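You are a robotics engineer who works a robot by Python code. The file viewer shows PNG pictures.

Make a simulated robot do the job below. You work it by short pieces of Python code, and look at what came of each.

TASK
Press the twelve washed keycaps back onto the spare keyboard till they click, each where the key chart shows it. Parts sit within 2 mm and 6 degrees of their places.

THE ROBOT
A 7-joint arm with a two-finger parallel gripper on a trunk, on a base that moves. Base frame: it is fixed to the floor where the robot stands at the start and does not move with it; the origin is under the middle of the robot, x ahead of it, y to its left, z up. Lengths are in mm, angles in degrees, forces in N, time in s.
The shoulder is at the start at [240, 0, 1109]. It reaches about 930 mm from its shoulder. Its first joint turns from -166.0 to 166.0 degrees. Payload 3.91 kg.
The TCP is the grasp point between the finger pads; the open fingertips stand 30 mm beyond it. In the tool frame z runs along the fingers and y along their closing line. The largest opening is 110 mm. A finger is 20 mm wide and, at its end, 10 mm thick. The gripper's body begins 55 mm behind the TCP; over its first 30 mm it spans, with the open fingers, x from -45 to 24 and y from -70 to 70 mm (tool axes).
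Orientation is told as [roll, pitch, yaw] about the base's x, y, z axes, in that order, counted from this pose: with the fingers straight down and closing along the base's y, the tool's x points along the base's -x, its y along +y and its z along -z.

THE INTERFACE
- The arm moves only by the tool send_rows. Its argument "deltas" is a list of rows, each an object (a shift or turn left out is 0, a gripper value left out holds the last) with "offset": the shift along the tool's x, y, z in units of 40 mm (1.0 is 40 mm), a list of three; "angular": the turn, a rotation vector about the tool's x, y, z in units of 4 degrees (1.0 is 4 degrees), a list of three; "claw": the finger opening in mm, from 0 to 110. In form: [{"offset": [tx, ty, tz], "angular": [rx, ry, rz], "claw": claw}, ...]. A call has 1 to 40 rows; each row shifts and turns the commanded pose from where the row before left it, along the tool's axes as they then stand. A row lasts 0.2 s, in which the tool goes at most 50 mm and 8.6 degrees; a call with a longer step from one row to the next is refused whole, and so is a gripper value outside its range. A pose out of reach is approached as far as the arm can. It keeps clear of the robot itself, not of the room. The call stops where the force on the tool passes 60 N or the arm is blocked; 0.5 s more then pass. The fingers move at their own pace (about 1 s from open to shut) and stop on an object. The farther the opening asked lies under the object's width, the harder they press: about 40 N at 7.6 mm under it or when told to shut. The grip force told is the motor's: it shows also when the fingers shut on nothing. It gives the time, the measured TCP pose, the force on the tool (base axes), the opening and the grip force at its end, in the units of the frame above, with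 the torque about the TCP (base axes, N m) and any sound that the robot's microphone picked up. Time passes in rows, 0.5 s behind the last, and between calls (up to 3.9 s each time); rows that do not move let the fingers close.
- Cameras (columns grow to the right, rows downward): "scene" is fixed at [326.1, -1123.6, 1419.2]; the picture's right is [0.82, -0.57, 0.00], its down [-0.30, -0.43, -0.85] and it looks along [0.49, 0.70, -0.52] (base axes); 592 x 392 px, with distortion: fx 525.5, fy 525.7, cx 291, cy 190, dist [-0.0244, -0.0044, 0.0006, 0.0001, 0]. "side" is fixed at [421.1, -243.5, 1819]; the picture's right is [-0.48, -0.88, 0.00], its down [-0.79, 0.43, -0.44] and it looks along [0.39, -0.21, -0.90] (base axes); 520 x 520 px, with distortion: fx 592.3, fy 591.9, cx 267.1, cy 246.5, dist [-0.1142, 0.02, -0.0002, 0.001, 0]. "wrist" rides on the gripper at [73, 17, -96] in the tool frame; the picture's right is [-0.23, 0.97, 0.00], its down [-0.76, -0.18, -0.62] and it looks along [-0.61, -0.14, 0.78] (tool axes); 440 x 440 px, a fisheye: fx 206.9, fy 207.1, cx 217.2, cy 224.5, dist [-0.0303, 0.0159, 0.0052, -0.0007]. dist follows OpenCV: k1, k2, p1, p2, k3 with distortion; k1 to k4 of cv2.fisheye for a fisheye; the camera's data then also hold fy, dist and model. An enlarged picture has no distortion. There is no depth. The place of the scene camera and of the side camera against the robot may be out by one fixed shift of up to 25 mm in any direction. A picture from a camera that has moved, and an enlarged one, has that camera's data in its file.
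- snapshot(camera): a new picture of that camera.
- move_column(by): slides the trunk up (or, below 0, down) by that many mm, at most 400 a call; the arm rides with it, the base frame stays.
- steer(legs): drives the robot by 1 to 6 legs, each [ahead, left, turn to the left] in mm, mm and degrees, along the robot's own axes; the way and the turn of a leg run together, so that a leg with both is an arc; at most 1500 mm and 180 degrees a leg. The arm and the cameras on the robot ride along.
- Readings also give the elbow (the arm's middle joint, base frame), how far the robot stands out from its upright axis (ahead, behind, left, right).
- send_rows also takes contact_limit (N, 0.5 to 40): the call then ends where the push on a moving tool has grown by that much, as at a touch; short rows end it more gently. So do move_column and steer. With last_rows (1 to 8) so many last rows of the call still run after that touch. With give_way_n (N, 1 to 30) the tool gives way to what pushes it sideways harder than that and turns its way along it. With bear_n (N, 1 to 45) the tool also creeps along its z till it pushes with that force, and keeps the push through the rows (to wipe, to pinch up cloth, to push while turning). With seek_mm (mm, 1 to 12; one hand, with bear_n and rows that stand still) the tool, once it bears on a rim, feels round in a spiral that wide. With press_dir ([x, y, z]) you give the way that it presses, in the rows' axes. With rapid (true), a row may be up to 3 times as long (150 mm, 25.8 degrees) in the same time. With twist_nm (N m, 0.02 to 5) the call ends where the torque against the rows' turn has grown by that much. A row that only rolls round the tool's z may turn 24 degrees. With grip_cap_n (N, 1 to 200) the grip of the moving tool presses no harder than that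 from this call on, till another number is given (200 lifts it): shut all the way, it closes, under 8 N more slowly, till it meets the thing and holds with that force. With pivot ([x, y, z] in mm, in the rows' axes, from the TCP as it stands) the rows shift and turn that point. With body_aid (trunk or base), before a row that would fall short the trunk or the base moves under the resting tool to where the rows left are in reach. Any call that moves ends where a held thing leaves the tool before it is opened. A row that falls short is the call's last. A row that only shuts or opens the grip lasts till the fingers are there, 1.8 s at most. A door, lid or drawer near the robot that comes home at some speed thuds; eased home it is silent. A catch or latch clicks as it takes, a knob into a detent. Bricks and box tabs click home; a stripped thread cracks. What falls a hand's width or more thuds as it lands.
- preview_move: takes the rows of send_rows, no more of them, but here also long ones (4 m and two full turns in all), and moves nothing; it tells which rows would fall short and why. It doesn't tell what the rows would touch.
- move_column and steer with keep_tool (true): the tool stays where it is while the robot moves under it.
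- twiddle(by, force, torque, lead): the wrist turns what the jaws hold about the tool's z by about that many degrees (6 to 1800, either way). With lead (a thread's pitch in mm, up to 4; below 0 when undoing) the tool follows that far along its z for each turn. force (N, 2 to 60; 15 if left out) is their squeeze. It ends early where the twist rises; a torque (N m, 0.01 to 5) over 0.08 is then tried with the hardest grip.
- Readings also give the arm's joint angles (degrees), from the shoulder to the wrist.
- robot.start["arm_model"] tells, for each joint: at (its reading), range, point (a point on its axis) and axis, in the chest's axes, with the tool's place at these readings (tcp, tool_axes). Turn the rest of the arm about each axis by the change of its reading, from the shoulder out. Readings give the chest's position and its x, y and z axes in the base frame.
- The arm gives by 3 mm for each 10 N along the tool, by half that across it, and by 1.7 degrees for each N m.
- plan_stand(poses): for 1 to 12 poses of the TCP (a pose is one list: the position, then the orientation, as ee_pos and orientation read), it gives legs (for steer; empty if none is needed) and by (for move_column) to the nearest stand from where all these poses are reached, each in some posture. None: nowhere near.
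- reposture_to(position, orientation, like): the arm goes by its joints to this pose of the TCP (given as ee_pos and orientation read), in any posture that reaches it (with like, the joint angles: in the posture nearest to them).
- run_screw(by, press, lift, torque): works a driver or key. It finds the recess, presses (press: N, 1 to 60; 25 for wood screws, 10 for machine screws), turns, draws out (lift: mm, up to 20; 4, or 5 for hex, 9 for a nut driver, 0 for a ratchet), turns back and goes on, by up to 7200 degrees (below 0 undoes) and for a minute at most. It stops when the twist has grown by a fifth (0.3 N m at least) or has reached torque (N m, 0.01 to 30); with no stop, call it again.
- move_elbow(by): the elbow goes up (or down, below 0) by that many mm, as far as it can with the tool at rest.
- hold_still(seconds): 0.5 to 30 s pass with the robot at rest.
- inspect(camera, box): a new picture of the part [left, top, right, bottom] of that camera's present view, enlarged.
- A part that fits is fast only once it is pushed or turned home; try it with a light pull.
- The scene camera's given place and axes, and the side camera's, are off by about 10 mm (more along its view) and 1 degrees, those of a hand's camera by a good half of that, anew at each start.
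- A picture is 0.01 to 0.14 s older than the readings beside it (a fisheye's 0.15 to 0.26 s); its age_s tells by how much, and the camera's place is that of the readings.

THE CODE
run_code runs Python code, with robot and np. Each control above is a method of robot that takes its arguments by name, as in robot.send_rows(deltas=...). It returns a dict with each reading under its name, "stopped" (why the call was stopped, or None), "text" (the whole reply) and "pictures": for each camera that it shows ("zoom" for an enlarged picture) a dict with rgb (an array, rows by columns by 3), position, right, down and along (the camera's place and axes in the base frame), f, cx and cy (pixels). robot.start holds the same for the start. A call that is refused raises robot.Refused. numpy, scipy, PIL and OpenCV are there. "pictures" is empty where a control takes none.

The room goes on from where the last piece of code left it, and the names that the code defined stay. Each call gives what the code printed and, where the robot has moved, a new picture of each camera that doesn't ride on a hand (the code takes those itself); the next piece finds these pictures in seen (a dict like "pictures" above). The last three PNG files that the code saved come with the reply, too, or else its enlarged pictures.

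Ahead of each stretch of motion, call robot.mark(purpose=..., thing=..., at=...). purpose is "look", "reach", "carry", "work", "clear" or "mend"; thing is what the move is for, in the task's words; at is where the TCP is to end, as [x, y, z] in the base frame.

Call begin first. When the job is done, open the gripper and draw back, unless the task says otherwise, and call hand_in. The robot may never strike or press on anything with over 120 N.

Request:
begin()

```text
The code runs in /workdir/runs/start0.
time_s: 0.0
ee_pos: [357.6, -399.8, 1142.0]
orientation: [0.0, 0.1, 0.0]
wrist_force: [-0.5, -0.6, 0.4]
torque: [0.01, 0.01, 0.02]
finger_gap: 109.9
grip_force: 0.1
joint angles: [14.9, 108.7, 66.4, 108.2, 64.0, 105.0, 49.5]
elbow: [555.7, -115.9, 1238.6]
trunk travel left (down, up): [-624.0, 58.0]
robot x, y, heading: [-0.4, -1.2, -0.1]
stands out: [630.0, 340.0, 340.0, 469.0]
chest position: [139.4, -0.6, 1109.1]
chest axes: [[1.0, 0.0, 0.0], [0.0, 1.0, 0.0], [0.0, 0.0, 1.0]]
at 0 s; pictures: scene, side
```

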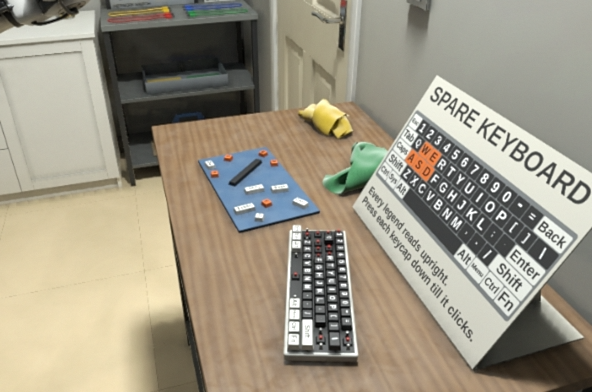

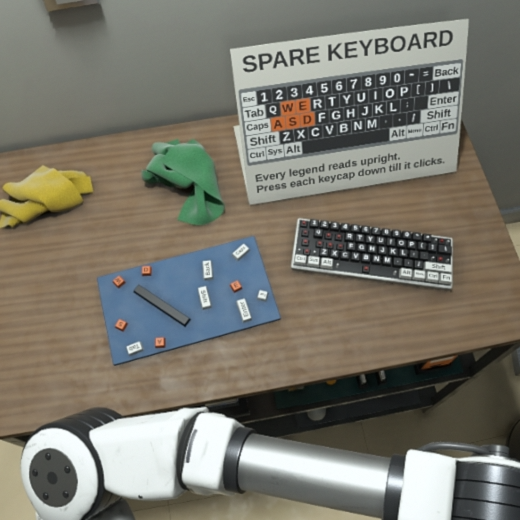

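```python
import numpy as np, cv2, json
from PIL import Image
print(robot.start.keys())
for k,v in robot.start.items():
    if k not in('pictures',): print(k, v)
for k,v in robot.start['pictures'].items():
    print(k,{a:b for a,b in v.items() if a!='rgb'})
def save(p,name):
    Image.fromarray(np.asarray(p['rgb'] if isinstance(p,dict) else p).astype(np.uint8)).save(name)
def zoom(cam,box,name=None):
    r=robot.inspect(camera=cam,box=box)
    p=r['pictures']['zoom']
    if name: save(p,name)
    return p
z1=zoom('side',[90,220,290,380],'a.png')
z2=zoom('side',[280,170,460,330],'b.png')
z3=zoom('side',[225,10,475,210],'c.png')
print({a:b for a,b in z1.items() if a!='rgb'}, z1['rgb'].shape)
```

```text
dict_keys(['stopped', 'text', 'time_s', 'ee_pos', 'orientation', 'wrist_force', 'torque', 'finger_gap', 'grip_force', 'joint angles', 'elbow', 'trunk travel left (down, up)', 'robot x, y, heading', 'stands out', 'chest position', 'chest axes', 'pictures', 'arm_model'])
stopped None
text time_s: 0.0
ee_pos: [357.6, -399.8, 1142.0]
orientation: [0.0, 0.1, 0.0]
wrist_force: [-0.5, -0.6, 0.4]
torque: [0.01, 0.01, 0.02]
finger_gap: 109.9
grip_force: 0.1
joint angles: [14.9, 108.7, 66.4, 108.2, 64.0, 105.0, 49.5]
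elbow: [555.7, -115.9, 1238.6]
trunk travel left (down, up): [-624.0, 58.0]
robot x, y, heading: [-0.4, -1.2, -0.1]
stands out: [630.0, 340.0, 340.0, 469.0]
chest position: [139.4, -0.6, 1109.1]
chest axes: [[1.0, 0.0, 0.0], [0.0, 1.0, 0.0], [0.0, 0.0, 1.0]]
time_s 0.0
ee_pos [357.6, -399.8, 1142.0]
orientation [0.0, 0.1, 0.0]
wrist_force [-0.5, -0.6, 0.4]
torque [0.01, 0.01, 0.02]
finger_gap 109.9
grip_force 0.1
joint angles [14.9, 108.7, 66.4, 108.2, 64.0, 105.0, 49.5]
elbow [555.7, -115.9, 1238.6]
trunk travel left (down, up) [-624.0, 58.0]
robot x, y, heading [-0.4, -1.2, -0.1]
stands out [630.0, 340.0, 340.0, 469.0]
chest position [139.4, -0.6, 1109.1]
chest axes [[1.0, 0.0, 0.0], [0.0, 1.0, 0.0], [0.0, 0.0, 1.0]]
arm_model {'at': [14.86, 108.72, 66.43, 108.23, 64.0, 105.01, 49.52], 'range': [[-164.0, 164.0], [-66.0, 124.0], [-147.0, 147.0], [2.0, 147.0], [-164.0, 164.0], [-115.0, 115.0], [-172.0, 172.0]], 'point': [[100.0, 0.0, 100.0], [100.0, 0.0, 0.0], [198.9, -26.2, 34.7], [416.9, -117.5, 128.9], [371.3, -219.7, 173.7], [217.7, -399.4, 237.2], [217.7, -399.4, 167.2]], 'axis': [[0.0, 0.0, -1.0], [-0.2564, -0.9666, 0.0], [0.9154, -0.2428, 0.3209], [0.1818, -0.4619, -0.8681], [-0.6274, -0.7342, 0.2593], [0.7602, -0.6497, -0.0002], [-0.0004, -0.0002, -1.0]], 'slides': [False, False, False, False, False, False, False], 'tcp': [217.7, -399.4, 32.2], 'tool_axes': [[-1.0, 0.0006, 0.0004], [0.0006, 1.0, -0.0002], [-0.0004, -0.0002, -1.0]]}
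scene {'position': array([  326.1, -1123.6,  1419.2]), 'right': array([ 0.8188, -0.5741,  0.    ]), 'down': array([-0.2987, -0.426 , -0.854 ]), 'along': array([ 0.4903,  0.6992, -0.5203]), 'f': 525.5, 'cx': 291.0, 'cy': 190.0, 'fy': 525.7, 'dist': array([-0.0244, -0.0044,  0.0006,  0.0001,  0.    ]), 'model': 'radial', 'age_s': 0.021}
wrist {'position': array([ 284.9, -383.3, 1237.2]), 'right': array([0.2283, 0.9736, 0.0011]), 'down': array([ 0.7609, -0.1791,  0.6236]), 'along': array([ 0.6073, -0.1415, -0.7818]), 'f': 206.9, 'cx': 217.2, 'cy': 224.5, 'fy': 207.1, 'dist': array([-0.0303,  0.0159,  0.0052, -0.0007]), 'model': 'fisheye', 'age_s': 0.204}
side {'position': array([ 421.1, -243.5, 1819. ]), 'right': array([-0.4797, -0.8775,  0.    ]), 'down': array([-0.788 ,  0.4308, -0.4399]), 'along': array([ 0.3859, -0.211 , -0.8981]), 'f': 592.3, 'cx': 267.1, 'cy': 246.5, 'fy': 591.9, 'dist': array([-0.1142,  0.02  , -0.0002,  0.001 ,  0.    ]), 'model': 'radial', 'age_s': 0.044}
{'position': array([ 421.1, -243.5, 1819. ]), 'right': array([-0.4797, -0.8775,  0.    ]), 'down': array([-0.788 ,  0.4308, -0.4399]), 'along': array([ 0.3859, -0.211 , -0.8981]), 'f': 1515.1, 'cx': 460.9, 'cy': 120.4, 'age_s': 0.044} (520, 520, 3)
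at 0 s; pictures: a.png, b.png, c.png
```

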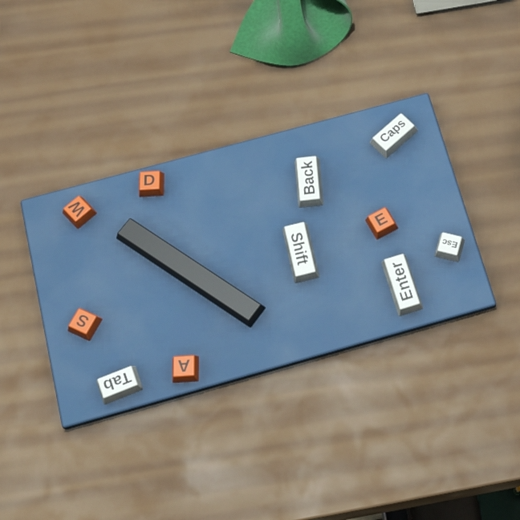

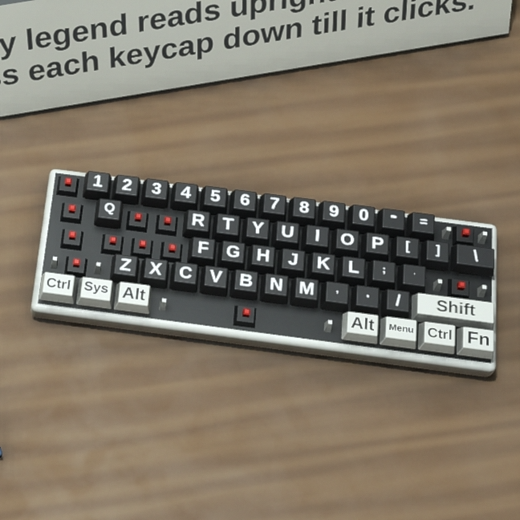

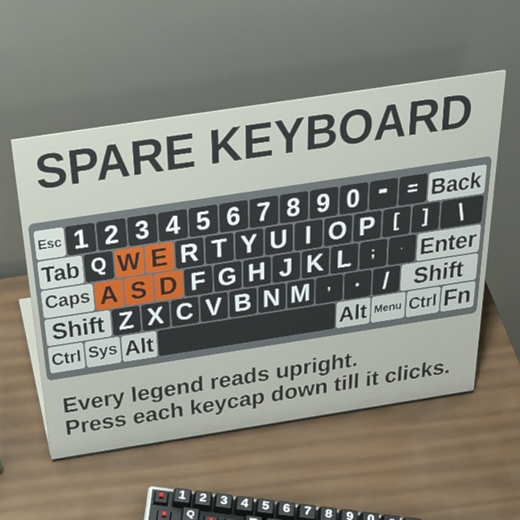

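```python
sk1=zoom('side',[285,205,365,285],'a.png')
sk2=zoom('side',[380,220,460,300],'b.png')
ck1=zoom('scene',[250,215,400,370],'c.png')
print(ck1['rgb'].shape)
```

```text
(393, 592, 3)
at 0 s; pictures: a.png, b.png, c.png
```

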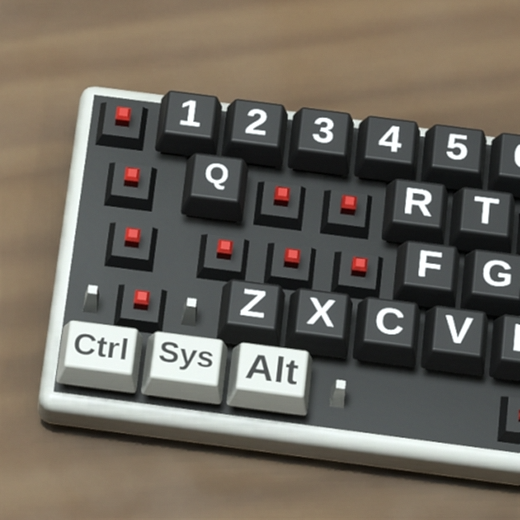

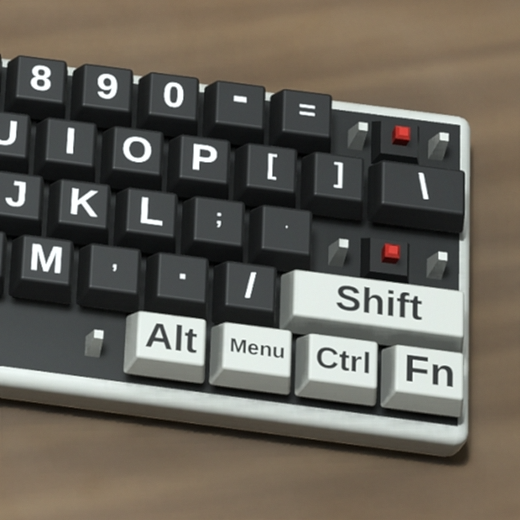

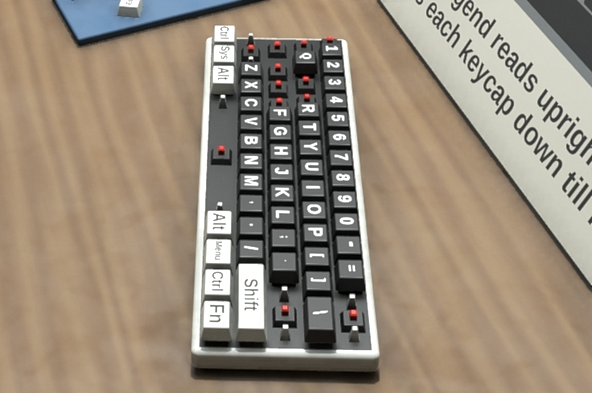

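```python
cm1=zoom('scene',[190,140,330,240],'a.png')
w0=robot.snapshot(camera='wrist')['pictures']['wrist']; save(w0,'b.png')
ck2=zoom('scene',[275,215,365,275],'c.png')
```

```text
at 0 s; pictures: a.png, b.png, c.png
```

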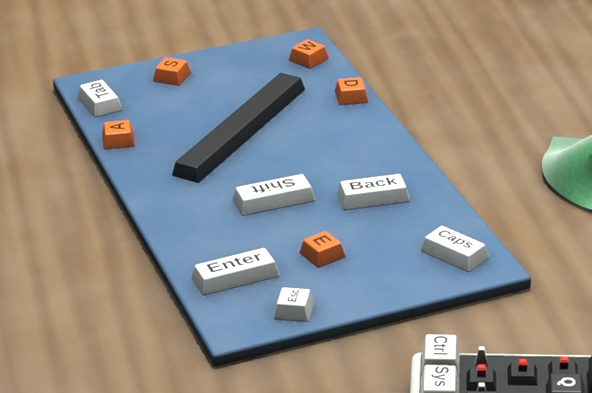

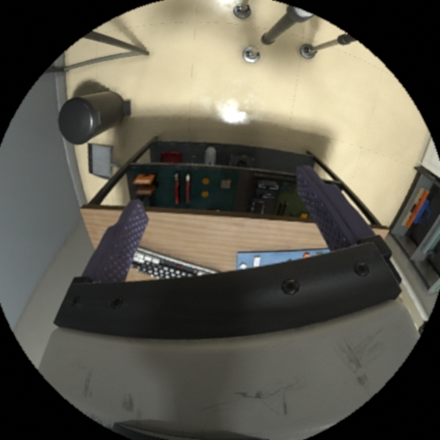

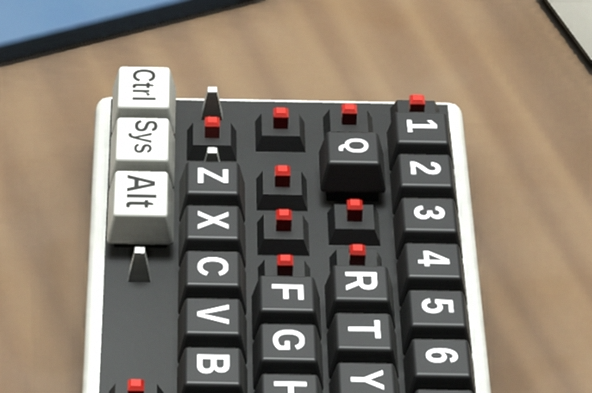

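```python
from scipy import ndimage as ndi
from scipy.optimize import least_squares
from scipy.spatial.transform import Rotation as Rot
def camR(p): return np.array([p['right'],p['down'],p['along']],float)
def ray(p,uv):
    uv=np.atleast_2d(np.array(uv,float))
    K=np.array([[p['f'],0,p['cx']],[0,p.get('fy',p['f']),p['cy']],[0,0,1]])
    if p.get('model')=='fisheye':
        n=cv2.fisheye.undistortPoints(uv[:,None,:],K,np.array(p['dist'],float))[:,0]
    elif p.get('model')=='radial':
        n=cv2.undistortPoints(uv[:,None,:],K,np.array(p['dist'],float))[:,0]
    else:
        n=(uv-[p['cx'],p['cy']])/[p['f'],p.get('fy',p['f'])]
    d=np.c_[n,np.ones(len(n))]@camR(p)
    return d/np.linalg.norm(d,axis=1)[:,None]
def proj(p,X):
    X=np.atleast_2d(np.array(X,float))
    c=(X-p['position'])@np.linalg.inv(camR(p))
    K=np.array([[p['f'],0,p['cx']],[0,p.get('fy',p['f']),p['cy']],[0,0,1]])
    if p.get('model')=='fisheye':
        return cv2.fisheye.projectPoints(c[:,None,:],np.zeros(3),np.zeros(3),K,np.array(p['dist'],float))[0][:,0]
    if p.get('model')=='radial':
        return cv2.projectPoints(c,np.zeros(3),np.zeros(3),K,np.array(p['dist'],float))[0][:,0]
    return c[:,:2]/c[:,2:]*[K[0,0],K[1,1]]+K[:2,2]
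def onz(p,uv,z):
    d=ray(p,uv); t=(z-p['position'][2])/d[:,2]
    return p['position']+d*t[:,None]
def tri(obs):
    A=np.zeros((3,3));b=np.zeros(3)
    for p,uv in obs:
        d=ray(p,uv)[0]; M=np.eye(3)-np.outer(d,d); A+=M; b+=M@p['position']
    X=np.linalg.solve(A,b)
    e=[np.linalg.norm(np.cross(ray(p,uv)[0],X-p['position'])) for p,uv in obs]
    return X,e
def reds(p,minA=8,bright=170):
    im=np.asarray(p['rgb']).astype(float)
    m=(im[...,0]>bright)&(im[...,0]>2*im[...,1])&(im[...,0]>2*im[...,2])
    l,n=ndi.label(m); out=[]
    for i in range(1,n+1):
        ys,xs=np.nonzero(l==i)
        if len(xs)>=minA: out.append((round(xs.mean(),2),round(ys.mean(),2),len(xs)))
    return out
ck3=zoom('scene',[275,310,365,370])
for p in (sk1,sk2,ck2,ck3,z2,ck1): print(reds(p)); 
```

```text
[(np.float64(122.11), np.float64(112.92), 133), (np.float64(130.78), np.float64(173.74), 125), (np.float64(281.74), np.float64(192.6), 99), (np.float64(348.72), np.float64(201.1), 98), (np.float64(131.29), np.float64(233.4), 115), (np.float64(223.7), np.float64(245.26), 108), (np.float64(291.89), np.float64(253.78), 96), (np.float64(358.63), np.float64(262.71), 100), (np.float64(140.55), np.float64(296.42), 126)]
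[(np.float64(401.91), np.float64(131.08), 95), (np.float64(391.2), np.float64(249.46), 103)]
[(np.float64(416.62), np.float64(99.01), 121), (np.float64(348.84), np.float64(108.07), 128), (np.float64(280.54), np.float64(111.97), 123), (np.float64(211.61), np.float64(121.05), 124), (np.float64(281.95), np.float64(170.08), 130), (np.float64(354.42), np.float64(203.63), 132), (np.float64(283.42), np.float64(213.69), 134), (np.float64(356.81), np.float64(248.29), 121), (np.float64(284.9), np.float64(259.11), 131), (np.float64(134.92), np.float64(384.55), 148)]
[(np.float64(299.13), np.float64(176.54), 123), (np.float64(477.31), np.float64(188.61), 142)]
[(np.float64(67.89), np.float64(180.42), 19), (np.float64(71.62), np.float64(207.19), 21), (np.float64(138.0), np.float64(215.5), 16), (np.float64(167.6), np.float64(219.4), 15), (np.float64(466.0), np.float64(230.67), 18), (np.float64(71.86), np.float64(234.0), 21), (np.float64(112.29), np.float64(238.64), 14), (np.float64(142.54), np.float64(242.85), 13), (np.float64(171.94), np.float64(246.88), 16), (np.float64(75.88), np.float64(261.38), 16), (np.float64(461.46), np.float64(283.85), 13), (np.float64(246.15), np.float64(311.25), 20)]
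[(np.float64(329.64), np.float64(37.91), 11), (np.float64(303.5), np.float64(41.5), 8), (np.float64(276.86), np.float64(42.93), 14), (np.float64(250.86), np.float64(46.07), 14), (np.float64(277.73), np.float64(65.18), 11), (np.float64(305.19), np.float64(78.0), 16), (np.float64(278.14), np.float64(81.93), 14), (np.float64(306.5), np.float64(95.0), 12), (np.float64(279.0), np.float64(99.5), 18), (np.float64(220.81), np.float64(148.0), 16), (np.float64(353.33), np.float64(313.13), 15)]
at 0 s; pictures: 011_zoom.png
```

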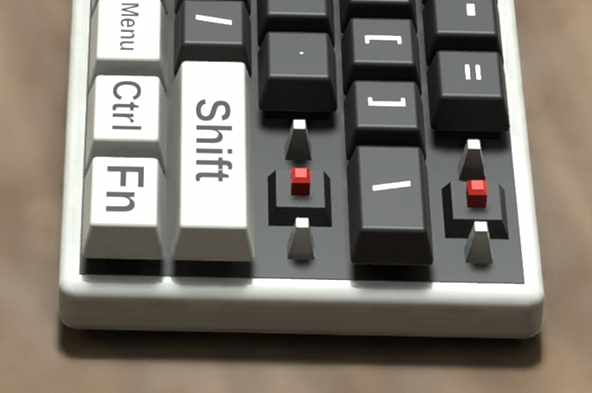

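```python
np.set_printoptions(precision=2,suppress=True,linewidth=150)
LAY={'Esc':(0.5,0,1),'Tab':(0.75,1,1.5),'Caps':(0.875,2,1.75),'Shift':(1.125,3,2.25),'W':(3,1,1),'E':(4,1,1),'A':(2.25,2,1),'S':(3.25,2,1),'D':(4.25,2,1),'Space':(6.875,4,6.25),'Back':(14,0,2),'Enter':(13.875,2,2.25)}
so={'Esc':(sk1,(122.11,112.92)),'Tab':(sk1,(130.78,173.74)),'W':(sk1,(281.74,192.6)),'E':(sk1,(348.72,201.1)),'Caps':(sk1,(131.29,233.4)),'A':(sk1,(223.7,245.26)),'S':(sk1,(291.89,253.78)),'D':(sk1,(358.63,262.71)),'Shift':(sk1,(140.55,296.42)),'Back':(sk2,(401.91,131.08)),'Enter':(sk2,(391.2,249.46)),'Space':(z2,(246.15,311.25))}
co={'Esc':(ck2,(416.62,99.01)),'Tab':(ck2,(348.84,108.07)),'Caps':(ck2,(280.54,111.97)),'Shift':(ck2,(211.61,121.05)),'A':(ck2,(281.95,170.08)),'W':(ck2,(354.42,203.63)),'S':(ck2,(283.42,213.69)),'E':(ck2,(356.81,248.29)),'D':(ck2,(284.9,259.11)),'Space':(ck2,(134.92,384.55)),'Enter':(ck3,(299.13,176.54)),'Back':(ck3,(477.31,188.61))}
ST={}
for k in LAY:
    X,e=tri([so[k],co[k]]); ST[k]=X; print(k,X,np.array(e))
def kbfit(x,ST):
    R=Rot.from_euler('xyz',x[3:6],degrees=True).as_matrix()
    return np.concatenate([x[:3]+R@np.array([LAY[k][0]*x[6],-LAY[k][1]*x[7],0])-ST[k] for k in ST])
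r=least_squares(kbfit,np.r_[ST['Esc'],0,0,-120,19,19],args=(ST,))
print(r.x, r.fun.reshape(-1,3))
# mat corners & caps
for n,a,b in [('mat',(22,201),(319,28)),('mat',(428,94),(531,278)),('mat',(496,305),(213,357)),('mat',(64,427),(53,79)),('W',(78,209),(308,47)),('D',(151,180),(351,85)),('S',(83,322),(171,65)),('A',(184,366),(117,127)),('E',(381,220),(322,241)),('Esc',(450,244),(293,296)),('Tab',(119,382),(99,90)),('Enter',(402,282),(235,262)),('Caps',(393,131),(456,240))]:
    X,e=tri([(z1,a),(cm1,b)]); print(n,X,np.array(e))
```

```text
Esc [ 836.68 -547.3   870.83] [2.71 2.71]
Tab [ 818.99 -539.83  870.66] [2.67 2.67]
Caps [ 802.78 -530.57  870.64] [2.76 2.76]
Shift [ 784.95 -523.13  870.55] [2.7 2.7]
W [ 793.87 -573.77  870.4 ] [2.67 2.67]
E [ 782.72 -588.75  870.31] [2.66 2.66]
A [ 787.47 -551.21  870.29] [2.8 2.8]
S [ 776.24 -566.4   870.28] [2.76 2.76]
D [ 765.25 -581.27  869.89] [2.72 2.72]
Space [ 705.86 -598.42  869.1 ] [2.66 2.66]
Back [ 686.3  -750.63  868.15] [2.6 2.6]
Enter [ 657.61 -726.2   867.97] [2.66 2.66]
[ 842.48 -539.66  871.05    0.34    0.63 -126.55   18.74   18.68] [[ 0.22  0.12  0.11]
 [ 0.12  0.01  0.12]
 [-0.07 -0.    0.  ]
 [-0.03 -0.09 -0.07]
 [ 0.13  0.08 -0.08]
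 [ 0.12  0.01 -0.2 ]
 [-0.11 -0.06  0.07]
 [-0.04  0.07 -0.12]
 [-0.21 -0.11  0.06]
 [-0.12 -0.22  0.08]
 [-0.04  0.24  0.02]
 [ 0.02 -0.06  0.  ]]
mat [ 921.87 -173.86  857.89] [2.71 2.71]
mat [ 863.25 -458.84  853.57] [2.31 2.31]
mat [ 701.74 -424.45  851.97] [2.6 2.6]
mat [ 761.26 -139.58  857.04] [2.87 2.87]
W [ 893.76 -205.78  866.58] [2.48 2.48]
D [ 889.86 -257.86  865.68] [2.82 2.82]
S [ 817.85 -177.95  865.52] [2.5 2.5]
A [ 758.65 -223.96  864.93] [2.73 2.73]
E [ 789.15 -383.37  863.04] [2.48 2.48]
Esc [ 751.38 -416.3   862.7 ] [2.5 2.5]
Tab [ 768.8  -182.93  866.45] [2.4 2.4]
Enter [ 743.04 -375.29  863.21] [2.16 2.16]
Caps [ 844.6  -421.42  863.33] [2.56 2.56]
at 0 s; pictures: none, as the robot has not moved
```

```python
e1=zoom('scene',[225,185,315,245],'a.png')
e2=zoom('side',[195,245,280,330],'b.png')
e3=zoom('side',[105,255,200,355],'c.png')
print(e1['f'],e2['f'],e3['f'])
S0=robot.start['pictures']['side'];C0=robot.start['pictures']['scene']
print('table edge',onz(S0,[(0,437),(250,393),(519,341),(470,135),(519,285),(0,155),(230,117)],850))
print(onz(C0,[(153,127),(203,391),(355,102)],850))
print('chart',tri([(S0,(230,49)),(C0,(437,75))]),tri([(S0,(250,204)),(C0,(353,207))]),tri([(S0,(457,172)),(C0,(473,368))]))
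```

```text
3436.5 3604.3 3034.4
table edge [[ 743.11   75.5   850.  ]
 [ 616.68 -318.51  850.  ]
 [ 469.46 -765.31  850.  ]
 [ 861.4  -956.83  850.  ]
 [ 552.11 -831.99  850.  ]
 [1279.34  -94.28  850.  ]
 [1134.09 -546.4   850.  ]]
[[ 749.48  104.93  850.  ]
 [ 485.83 -699.24  850.  ]
 [1292.33  -66.22  850.  ]]
chart (array([1066.99, -527.81, 1107.  ]), [np.float64(2.341024920807443), np.float64(2.3410249208078806)]) (array([ 927.14, -483.88,  852.38]), [np.float64(2.876349422518464), np.float64(2.876349422518566)]) (array([ 799.66, -875.63,  851.3 ]), [np.float64(1.4014246801151615), np.float64(1.4014246801153152)])
at 0 s; pictures: a.png, b.png, c.png
```

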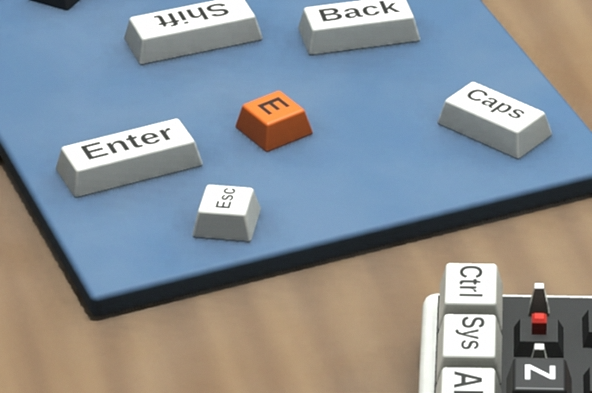

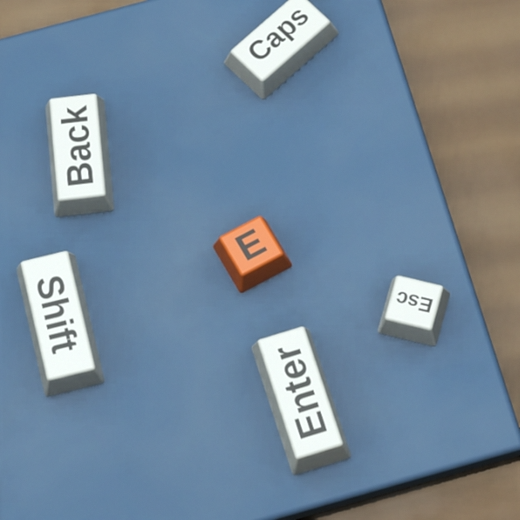

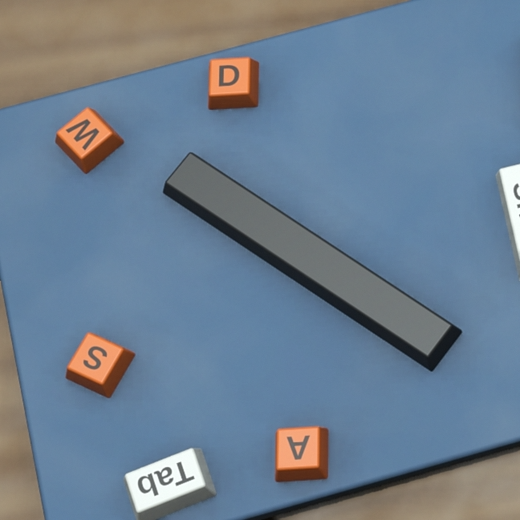

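```python
def zoom_at(cam,X,mag=6,ref=None):
    ref=ref or robot.start['pictures'][cam]
    H,W=ref['rgb'].shape[:2]
    u,v=proj(ref,X)[0]; w=W/mag;h=H/mag
    u=np.clip(u,w/2,W-w/2);v=np.clip(v,h/2,H-h/2)
    return zoom(cam,[int(round(u-w/2)),int(round(v-h/2)),int(round(u+w/2)),int(round(v+h/2))])
def crop(p,X,r=60,s=4):
    u,v=proj(p,X)[0]; u=int(round(u));v=int(round(v))
    im=np.pad(np.asarray(p['rgb']).astype(np.uint8),((r*4,r*4),(r*4,r*4),(0,0)))[v+3*r:v+5*r,u+3*r:u+5*r]
    return cv2.resize(im,None,fx=s,fy=s,interpolation=cv2.INTER_CUBIC),(u-r,v-r)
# centre of top + reading direction (in z1 px)
capz1={'W':((78,209),(0.74,-0.67)),'D':((151,180),(1,0)),'S':((83,322),(0.9,0.42)),'A':((184,366),(-1,0)),'E':((381,220),(0.9,-0.42)),'Esc':((450,244),(-0.98,-0.2)),'Tab':((119,382),(-0.95,0.3)),'Enter':((402,282),(-0.3,-0.95)),'Caps':((393,131),(0.78,-0.62)),'Back':((308,178),(-0.05,-1)),'Shift':((299,249),(0.22,0.97)),'Space':((189,269),(0.85,0.54))}
CAP0={}
for k,(c,d) in capz1.items():
    zz=864.5
    a=onz(z1,c,zz)[0]; zz=866.3+(a[1]+185)*0.015; a=onz(z1,c,zz)[0]
    b=onz(z1,np.array(c)+10*np.array(d),zz)[0]
    CAP0[k]=np.r_[a,np.degrees(np.arctan2(*(b-a)[[1,0]]))]
    print(k,CAP0[k])
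ZC={k:{c:zoom_at(c,CAP0[k][:3]) for c in('side','scene')} for k in CAP0}
ZK={k:{c:zoom_at(c,ST[k]) for c in('side','scene')} for k in ('Tab','D','Space','Enter')}
for c,n in(('side','a.png'),('scene','b.png')):
    ims=[crop(ZC[k][c],CAP0[k][:3],55,4)[0] for k in('W','S','A','D','E','Esc')]
    save(np.vstack([np.hstack(ims[:3]),np.hstack(ims[3:])]),n)
```

```text
W [ 896.72 -206.41  865.98  -70.94]
D [ 893.12 -258.68  865.19 -118.66]
S [ 820.11 -178.58  866.4  -143.51]
A [ 761.19 -224.61  865.71   61.34]
E [ 791.61 -384.12  863.32  -91.67]
Esc [ 753.89 -417.07  862.82   49.02]
Tab [ 771.33 -183.45  866.33   79.86]
Enter [ 745.18 -375.9   863.44  -11.15]
Caps [ 847.55 -422.47  862.74  -76.75]
Back [ 843.32 -354.25  863.76  -23.52]
Shift [ 799.04 -325.84  864.19  165.86]
Space [ 821.04 -254.92  865.25 -151.32]
at 0 s; pictures: a.png, b.png
```

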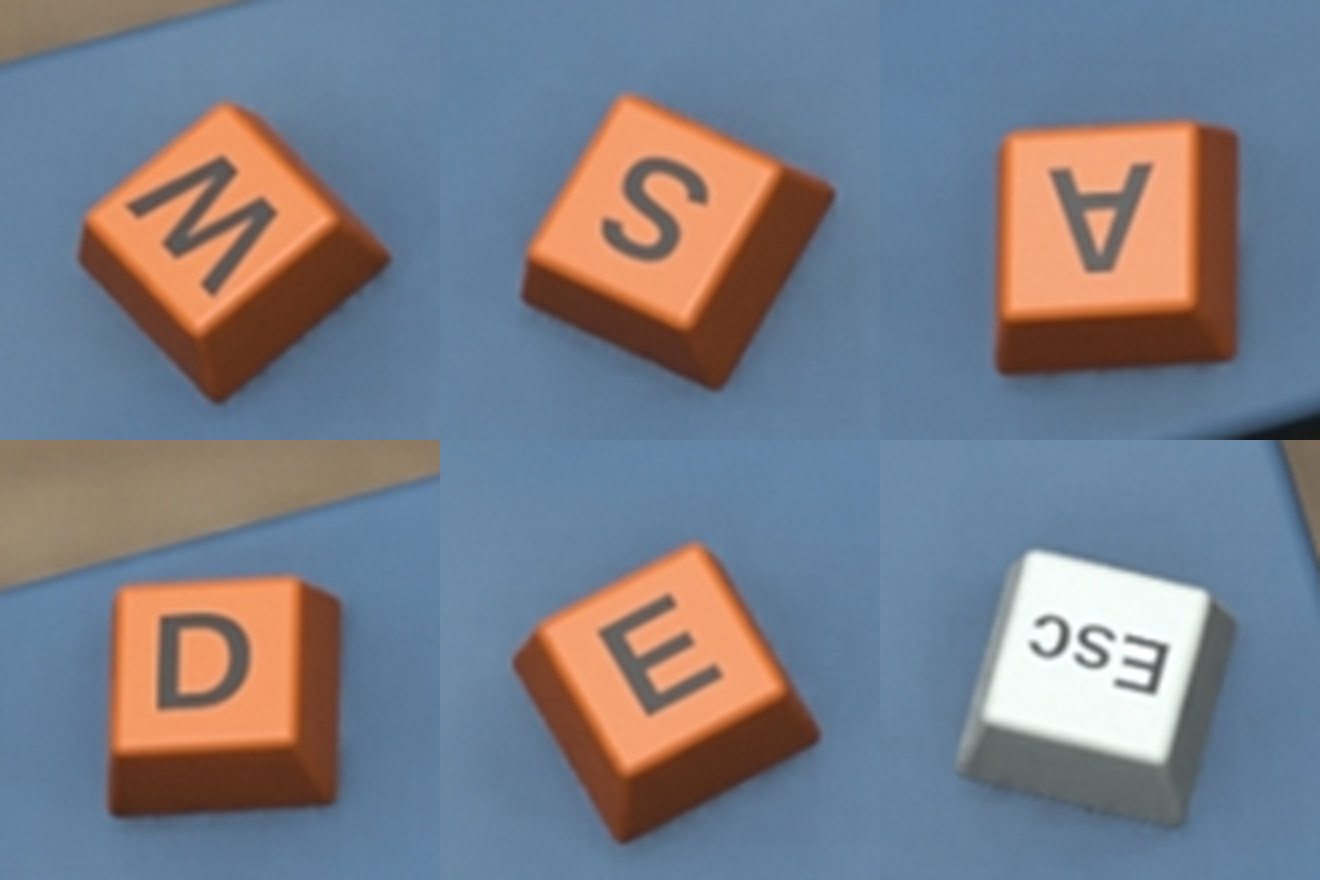

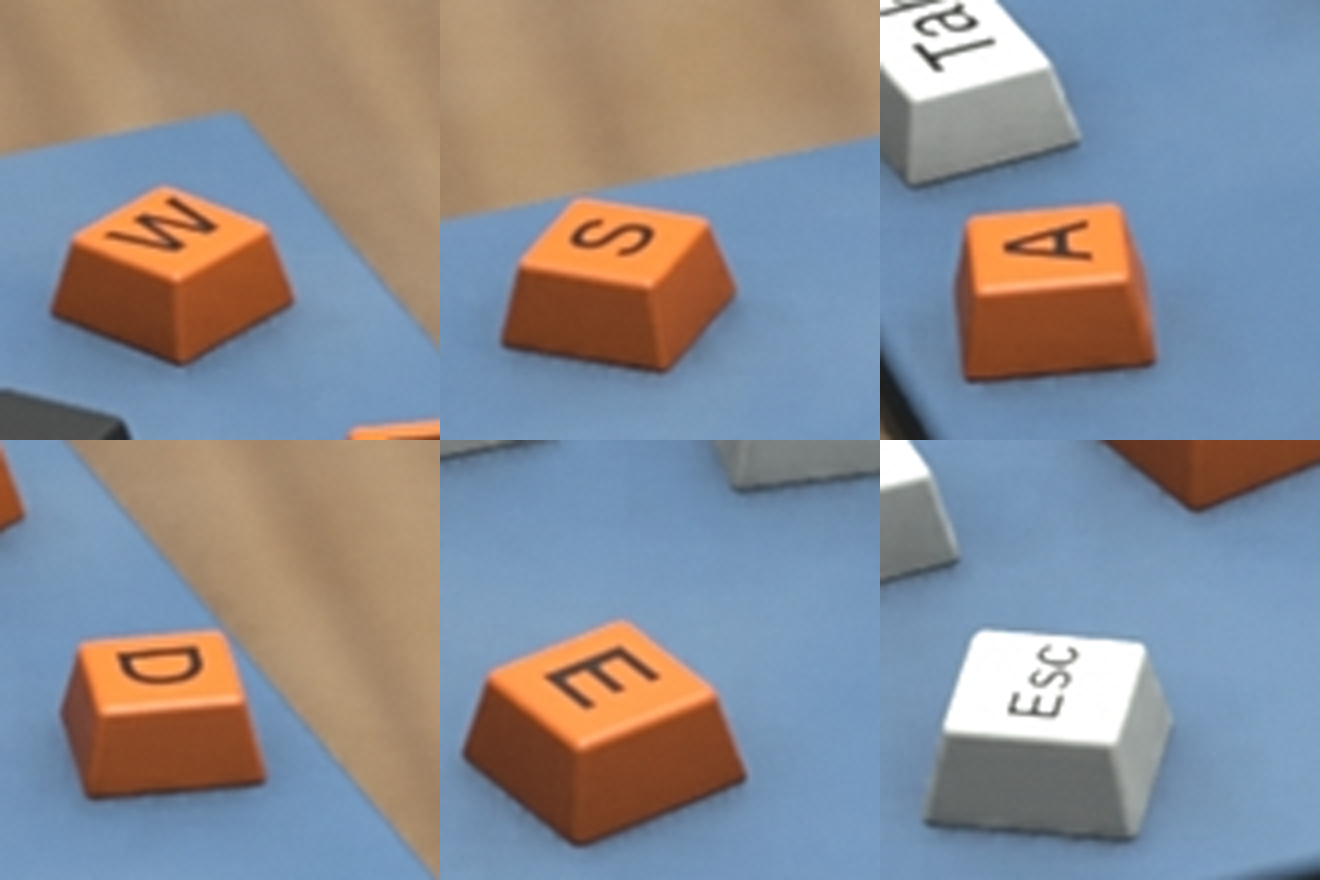

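```python
U=19.05
CAP0['W'][3]=19.0
def Rz(a):
    a=np.radians(a);return np.array([[np.cos(a),-np.sin(a),0],[np.sin(a),np.cos(a),0],[0,0,1]])
def corr(p,c):
    # c: shift(3), rotvec deg(3) in base axes
    q=dict(p); R=Rot.from_rotvec(np.radians(c[3:6])).as_matrix()
    q['position']=p['position']+c[:3]
    for a in('right','down','along'): q[a]=R@p[a]
    return q
def frustum(w,dims):
    # origin at centre of top; dims=(top width, bottom width, height)
    t,b,h=dims; ex=(w-1)*U
    s=np.array([[-1,-1],[1,-1],[1,1],[-1,1]])
    return np.r_[np.c_[s*[(t+ex)/2,t/2],np.zeros(4)],np.c_[s*[(b+ex)/2,b/2],-h*np.ones(4)]]
def vis_edges(V,C):
    cen=V.mean(0); vis=[]
    for i in range(4):
        j=(i+1)%4; n=np.cross(V[j]-V[i],V[i+4]-V[i]); m=(V[i]+V[j]+V[i+4]+V[j+4])/4
        if n@(m-cen)<0:n=-n
        vis.append(n@(C-m)/np.linalg.norm(n)/np.linalg.norm(C-m))
    E=[]
    for i in range(4):
        j=(i+1)%4
        if abs(vis[i])>0.1: E.append((i,j))
        if vis[i]>0.1: E.append((i+4,j+4))
        if vis[i]*vis[i-1]<0 and min(abs(vis[i]),abs(vis[i-1]))>0.1: E.append((i,i+4))
    return E
def smooth(p,s=0.8):
    if '_sm' not in p: p['_sm']=ndi.gaussian_filter(np.asarray(p['rgb']).astype(float),(s,s,0))
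    return p['_sm']
def edge_pts(p,a,b,rng,step=3,trim=0.15,thr=5):
    im=smooth(p); L=np.linalg.norm(b-a); t=(b-a)/L; n=np.array([-t[1],t[0]])
    N=int(np.clip(L*(1-2*trim)/step,2,30)); out=[]
    s=np.arange(-rng,rng+.01,0.25)
    for f in np.linspace(trim,1-trim,N):
        P=a+f*(b-a)+s[:,None]*n
        if P.min()<1 or P[:,0].max()>im.shape[1]-2 or P[:,1].max()>im.shape[0]-2: continue
        v=np.mean([np.stack([ndi.map_coordinates(im[...,c],[P[:,1]+o*t[1],P[:,0]+o*t[0]],order=1) for c in range(3)],1) for o in(-1,0,1)],0)
        g=np.linalg.norm(ndi.gaussian_filter1d(v,2.5,axis=0,order=1,mode='nearest'),axis=1)*4
        i=np.argmax(g*np.exp(-0.5*(s/rng/1.0)**2))
        while 0<i<len(s)-1 and max(g[i-1],g[i+1])>g[i]: i+=1 if g[i+1]>g[i-1] else -1
        if i<2 or i>len(s)-3 or g[i]<thr: continue
        d=0.5*(g[i-1]-g[i+1])/(g[i-1]-2*g[i]+g[i+1]-1e-9)
        out.append(P[i]+d*0.25*n)
    return np.array(out).reshape(-1,2)
def line_res(uv,E):
    r=[]
    for (i,j),P in E:
        a,b=uv[i],uv[j]; t=(b-a)/np.linalg.norm(b-a); r.append((P-a)@np.array([-t[1],t[0]]))
    return np.concatenate(r) if r else np.zeros(0)
def find_edges(p,q,V,rng):
    uv=proj(q,V); 
    return [((i,j),edge_pts(p,uv[i],uv[j],rng)) for i,j in vis_edges(V,q['position'])]
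names=list(CAP0)
def kbpt(kb,u,r,dz=0): return kb[:3]+Rz(kb[3])@np.array([u*U,-r*U,dz])
# stage 1: cameras from stems and rough cap centres
rough={'W':((78,209),(308,47)),'D':((151,180),(351,85)),'S':((83,322),(171,65)),'A':((184,366),(117,127)),'E':((381,220),(322,241)),'Esc':((450,244),(293,296)),'Tab':((119,382),(99,90)),'Caps':((393,131),(456,240))}
pri=np.array([10,10,10,1,1,1.]*2)
def f1(x):
    cs,cc,kb=x[:6],x[6:12],x[12:16]; r=[x[:12]/pri]
    for k in LAY:
        X=kbpt(kb,*LAY[k][:2]); r+= [(proj(corr(so[k][0],cs),X)[0]-so[k][1])/0.4,(proj(corr(co[k][0],cc),X)[0]-co[k][1])/0.4]
    for i,k in enumerate(rough):
        X=np.r_[x[17+2*i:19+2*i],x[16]]; r+=[proj(corr(z1,cs),X)[0]-rough[k][0],proj(corr(cm1,cc),X)[0]-rough[k][1]]
    return np.concatenate(r)
r=least_squares(f1,np.r_[np.zeros(12),842,-540,870,-126.5,864,np.concatenate([CAP0[k][:2] for k in rough])])
print(r.x[:17],np.std(r.fun)); x1=r.x
P0=[]
for k in names:
    a=onz(corr(z1,x1[:6]),capz1[k][0],x1[16])[0]; P0+=[a[0],a[1],CAP0[k][3]]
x=np.r_[x1[:17],14,18,9.5,P0]
def capV(k,pose,zt,dims): return frustum(LAY[k][2],dims)@Rz(pose[2]).T+[pose[0],pose[1],zt]
for rng in(6,4,3,2.5):
    ED={}
    for i,k in enumerate(names):
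        V=capV(k,x[20+3*i:23+3*i],x[16],x[17:20])
        for c,cr in(('side',x[:6]),('scene',x[6:12])): ED[k,c]=find_edges(ZC[k][c],corr(ZC[k][c],cr),V,rng)
    def f2(x):
        cs,cc,kb=x[:6],x[6:12],x[12:16]; r=[x[:12]/pri]
        for k in LAY:
            X=kbpt(kb,*LAY[k][:2]); r+= [(proj(corr(so[k][0],cs),X)[0]-so[k][1])/0.4,(proj(corr(co[k][0],cc),X)[0]-co[k][1])/0.4]
        for i,k in enumerate(names):
            V=capV(k,x[20+3*i:23+3*i],x[16],x[17:20])
            for c,cr in(('side',cs),('scene',cc)): r.append(line_res(proj(corr(ZC[k][c],cr),V),ED[k,c])/1.0)
        return np.concatenate(r)
    r=least_squares(f2,x,loss='soft_l1',x_scale='jac',max_nfev=25); x=r.x
    print(rng,x[:20],np.std(r.fun))
x2=x.copy()
for i,k in enumerate(names): print(k,x[20+3*i:23+3*i])
def draw(p,q,Vs,X,r=55,s=4):
    im,o=crop(q,X,r,s); im=im.copy()
    for V in Vs:
        uv=(proj(q,V)-o+0.5)*s-0.5
        for i,j in vis_edges(V,q['position']): cv2.line(im,tuple(np.round(uv[i]).astype(int)),tuple(np.round(uv[j]).astype(int)),(0,255,0),1,cv2.LINE_AA)
    return im
for c,n,cr in(('side','a.png',x[:6]),('scene','b.png',x[6:12])):
    ims=[]
    for i,k in enumerate(names):
        V=capV(k,x[20+3*i:23+3*i],x[16],x[17:20]); ims.append(draw(ZC[k][c],corr(ZC[k][c],cr),[V],V.mean(0),*( (80,2) if k!='Space' else (200,0.8))))
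    save(np.vstack([np.hstack(ims[:4]),np.hstack(ims[4:8]),np.hstack(ims[8:])]),n)
```

```text
[  -0.05    3.38    0.36    0.16    0.33    0.13    0.06   -3.38   -0.36   -0.61    0.33   -0.2   848.25 -539.56  850.17 -126.72  841.05] 0.6397509255041507
6 [  -3.44    8.97   -8.31   -0.54   -0.47   -0.18    3.44   -8.97    8.31   -0.87    0.43   -0.48  856.03 -547.44  852.33 -126.99  843.01   14.
   16.98    8.94] 0.9783159970235148
4 [  -2.53    7.29   -5.74   -0.33   -0.27   -0.09    2.54   -7.3     5.74   -0.8     0.38   -0.41  854.25 -545.25  851.84 -126.92  842.53   14.01
   17.27    8.77] 0.840171932118304
3 [  -2.06    6.11   -4.5    -0.18   -0.17   -0.04    2.06   -6.11    4.5    -0.76    0.36   -0.38  853.46 -543.55  851.27 -126.9   842.07   14.02
   17.42    8.69] 0.5775545636049509
2.5 [  -2.36    7.1    -5.52   -0.3    -0.23   -0.08    2.36   -7.11    5.52   -0.79    0.4    -0.4   853.81 -544.78  851.46 -126.91  842.18   14.01
   17.35    8.74] 0.5517784698558111
W [ 909.06 -203.81   16.25]
D [ 904.68 -256.51 -115.1 ]
S [ 831.09 -175.63 -143.02]
A [ 769.94 -222.36   64.99]
E [ 800.24 -385.35  -88.88]
Esc [ 761.68 -418.41   46.84]
Tab [ 780.9  -179.64   84.3 ]
Enter [ 753.14 -376.61  -10.52]
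Caps [ 856.03 -424.33  -74.16]
Back [ 852.74 -354.79  -21.67]
Shift [ 807.64 -326.29  166.04]
Space [ 831.66 -253.34 -152.44]
at 0 s; pictures: a.png, b.png
```

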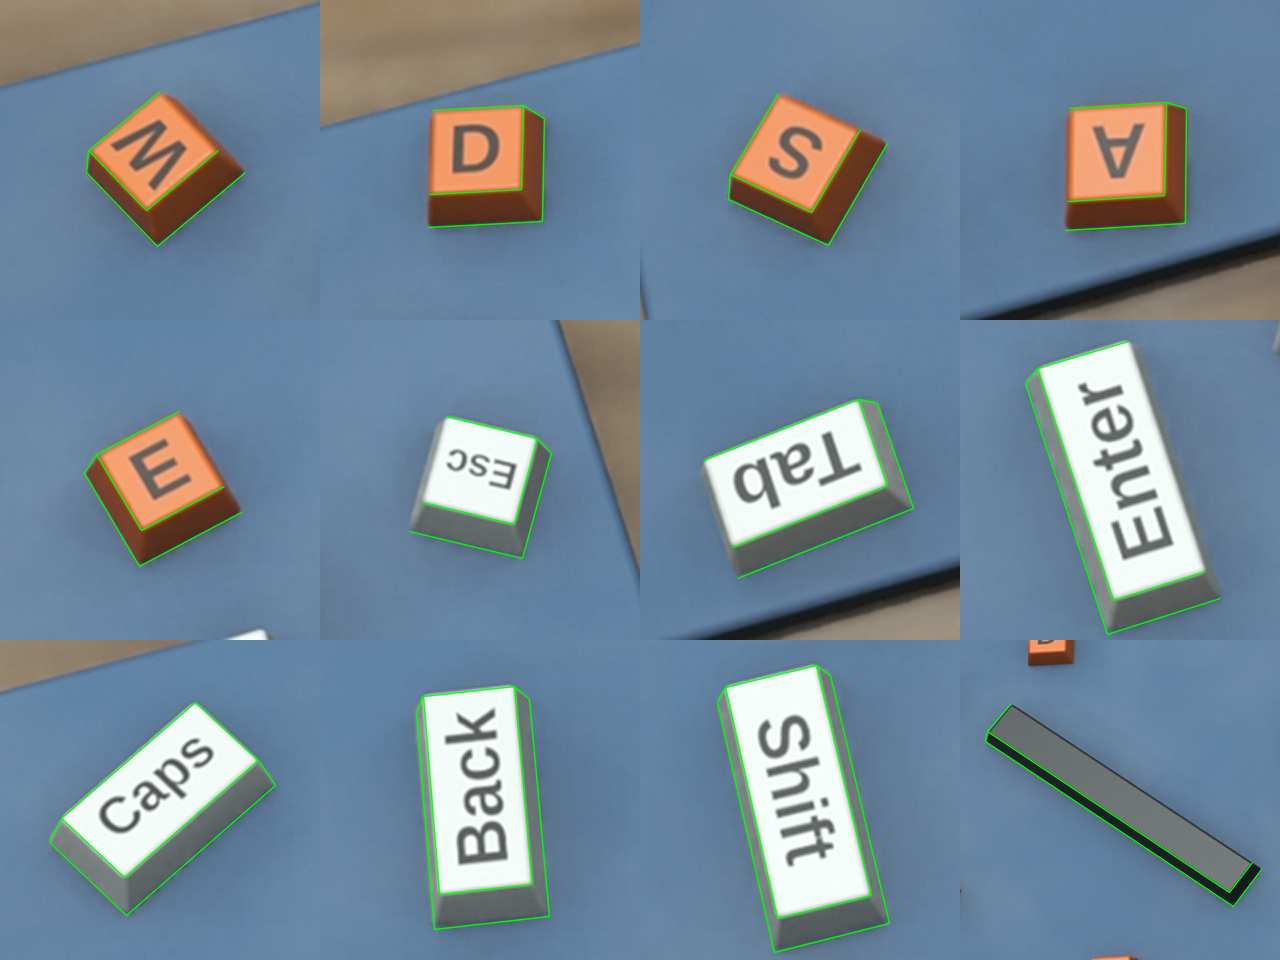

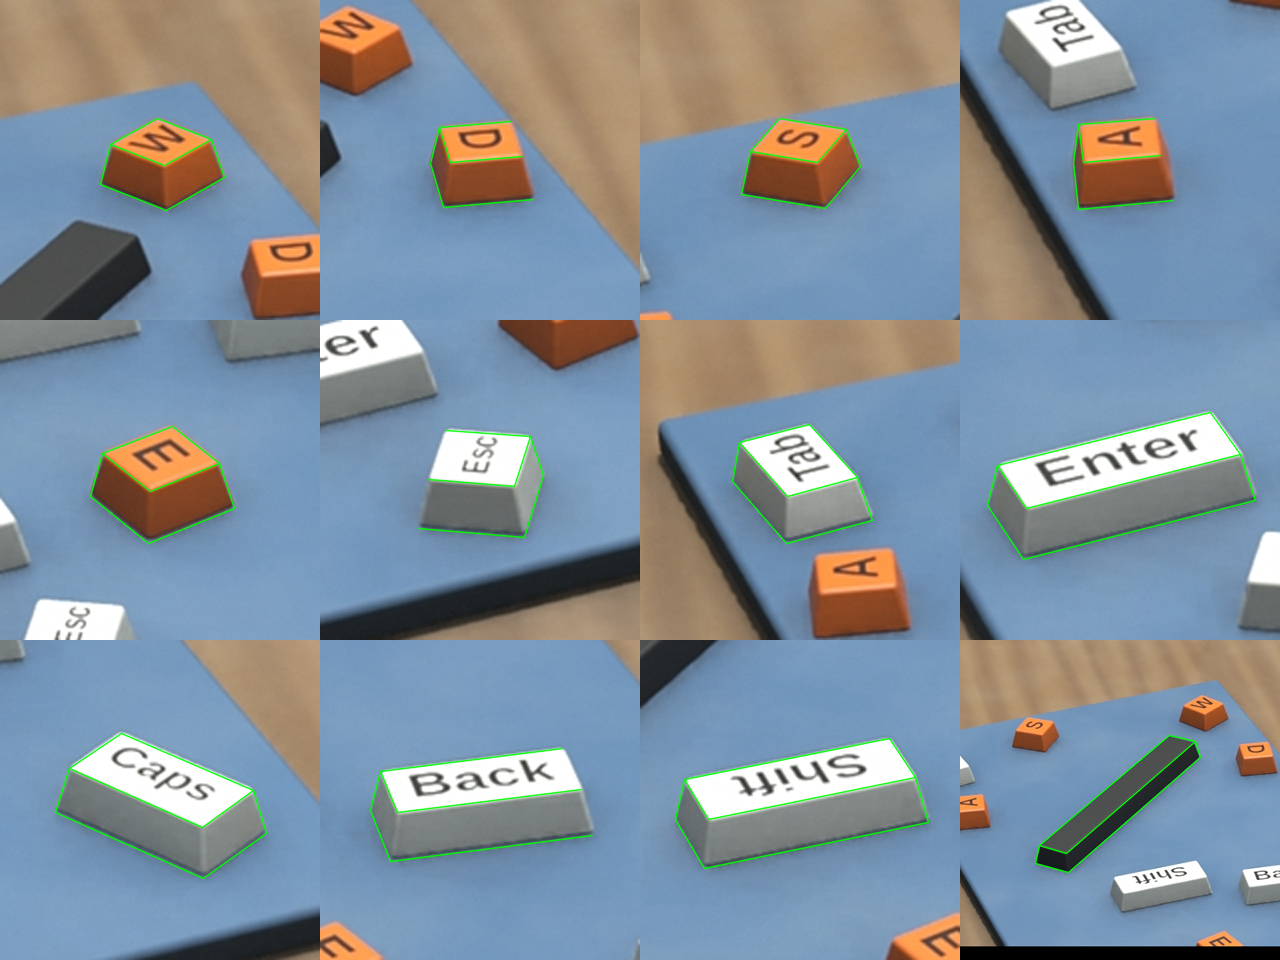

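```python
FIX={}
for i,c in enumerate('1234567890-='): FIX[c]=(1.5+i,0,1)
for i,c in enumerate('QWERTYUIOP[]'):
    if c not in 'WE': FIX[c]=(2+i,1,1)
FIX['\\']=(14.25,1,1.5)
for i,c in enumerate("ASDFGHJKL;'"):
    if c not in 'ASD': FIX[c]=(2.25+i,2,1)
for i,c in enumerate("ZXCVBNM,./"): FIX[c]=(2.75+i,3,1)
FIX['RShift']=(13.625,3,2.75)
for n,u in(('Ctrl',.625),('Sys',1.875),('Alt',3.125),('RAlt',10.625),('Menu',11.875),('RCtrl',13.125),('Fn',14.375)): FIX[n]=(u,4,1.25)
cs,cc,kb=x2[:6],x2[6:12],x2[12:16]
def kbl(X): return (X-kb[:3])@Rz(kb[3])
def T(a,b,pa=sk1,pb=ck2):
    X,e=tri([(corr(pa,cs),a),(corr(pb,cc),b)]); return kbl(X),round(e[0],2)
print('Q',T((217,175),(352,146)),2*U,-U)
print('1',T((190,112),(420,127)),1.5*U,0)
print('Z',T((252,302),(212,176)),2.75*U,-3*U)
print('X',T((321,312),(213,221)),3.75*U,-3*U)
print('Alt top fr',T((304,394),(113,215)))
print('Alt bot fr',T((307,416),(106,243)))
print('stab',T((340,385),(139,251)))
def rect(p,q,X,yaw,half=8,res=0.04):
    g=np.arange(-half,half,res); gx,gy=np.meshgrid(g,-g)
    P=np.c_[gx.ravel(),gy.ravel(),0*gx.ravel()]@Rz(yaw).T+X
    uv=proj(q,P).astype(np.float32).reshape(len(g),len(g),2)
    return cv2.remap(np.asarray(p['rgb']).astype(np.uint8),uv[...,0],uv[...,1],cv2.INTER_CUBIC)
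ims=[]
for c,cr in(('side',cs),('scene',cc)):
  row=[]
  for k,d in(('S',0),('S',180),('D',0),('W',0)):
    i=names.index(k); ps=x2[20+3*i:23+3*i]
    row.append(rect(ZC[k][c],corr(ZC[k][c],cr),np.r_[ps[:2],x2[16]],ps[2]+d,8,0.05))
  ims.append(np.hstack(row))
save(np.vstack(ims),'a.png')
a,_=crop(corr(ZK['Space']['scene'],cc),kbpt(kb,6.875,4),70,5); b,_=crop(corr(ZK['Space']['side'],cs),kbpt(kb,6.875,4),70,5)
save(np.hstack([a,b]),'b.png')
a,_=crop(corr(ZK['Enter']['scene'],cc),kbpt(kb,13.875,2),88,4); b,_=crop(corr(ZK['Enter']['side'],cs),kbpt(kb,14,0),88,4)
save(np.hstack([a,b]),'c.png')
```

```text
Q (array([ 38.49, -19.09,   5.32]), np.float64(0.2)) 38.1 -19.05
1 (array([28.82, -0.01,  4.99]), np.float64(0.36)) 28.575000000000003 0
Z (array([ 52.25, -57.1 ,   4.88]), np.float64(0.15)) 52.3875 -57.150000000000006
X (array([ 71.44, -57.06,   4.69]), np.float64(0.11)) 71.4375 -57.150000000000006
Alt top fr (array([ 69.25, -83.09,   4.64]), np.float64(0.33))
Alt bot fr (array([ 71.04, -85.26,  -3.69]), np.float64(0.11))
stab (array([ 78.95, -76.41,   0.23]), np.float64(0.12))
at 0 s; pictures: a.png, b.png, c.png
```

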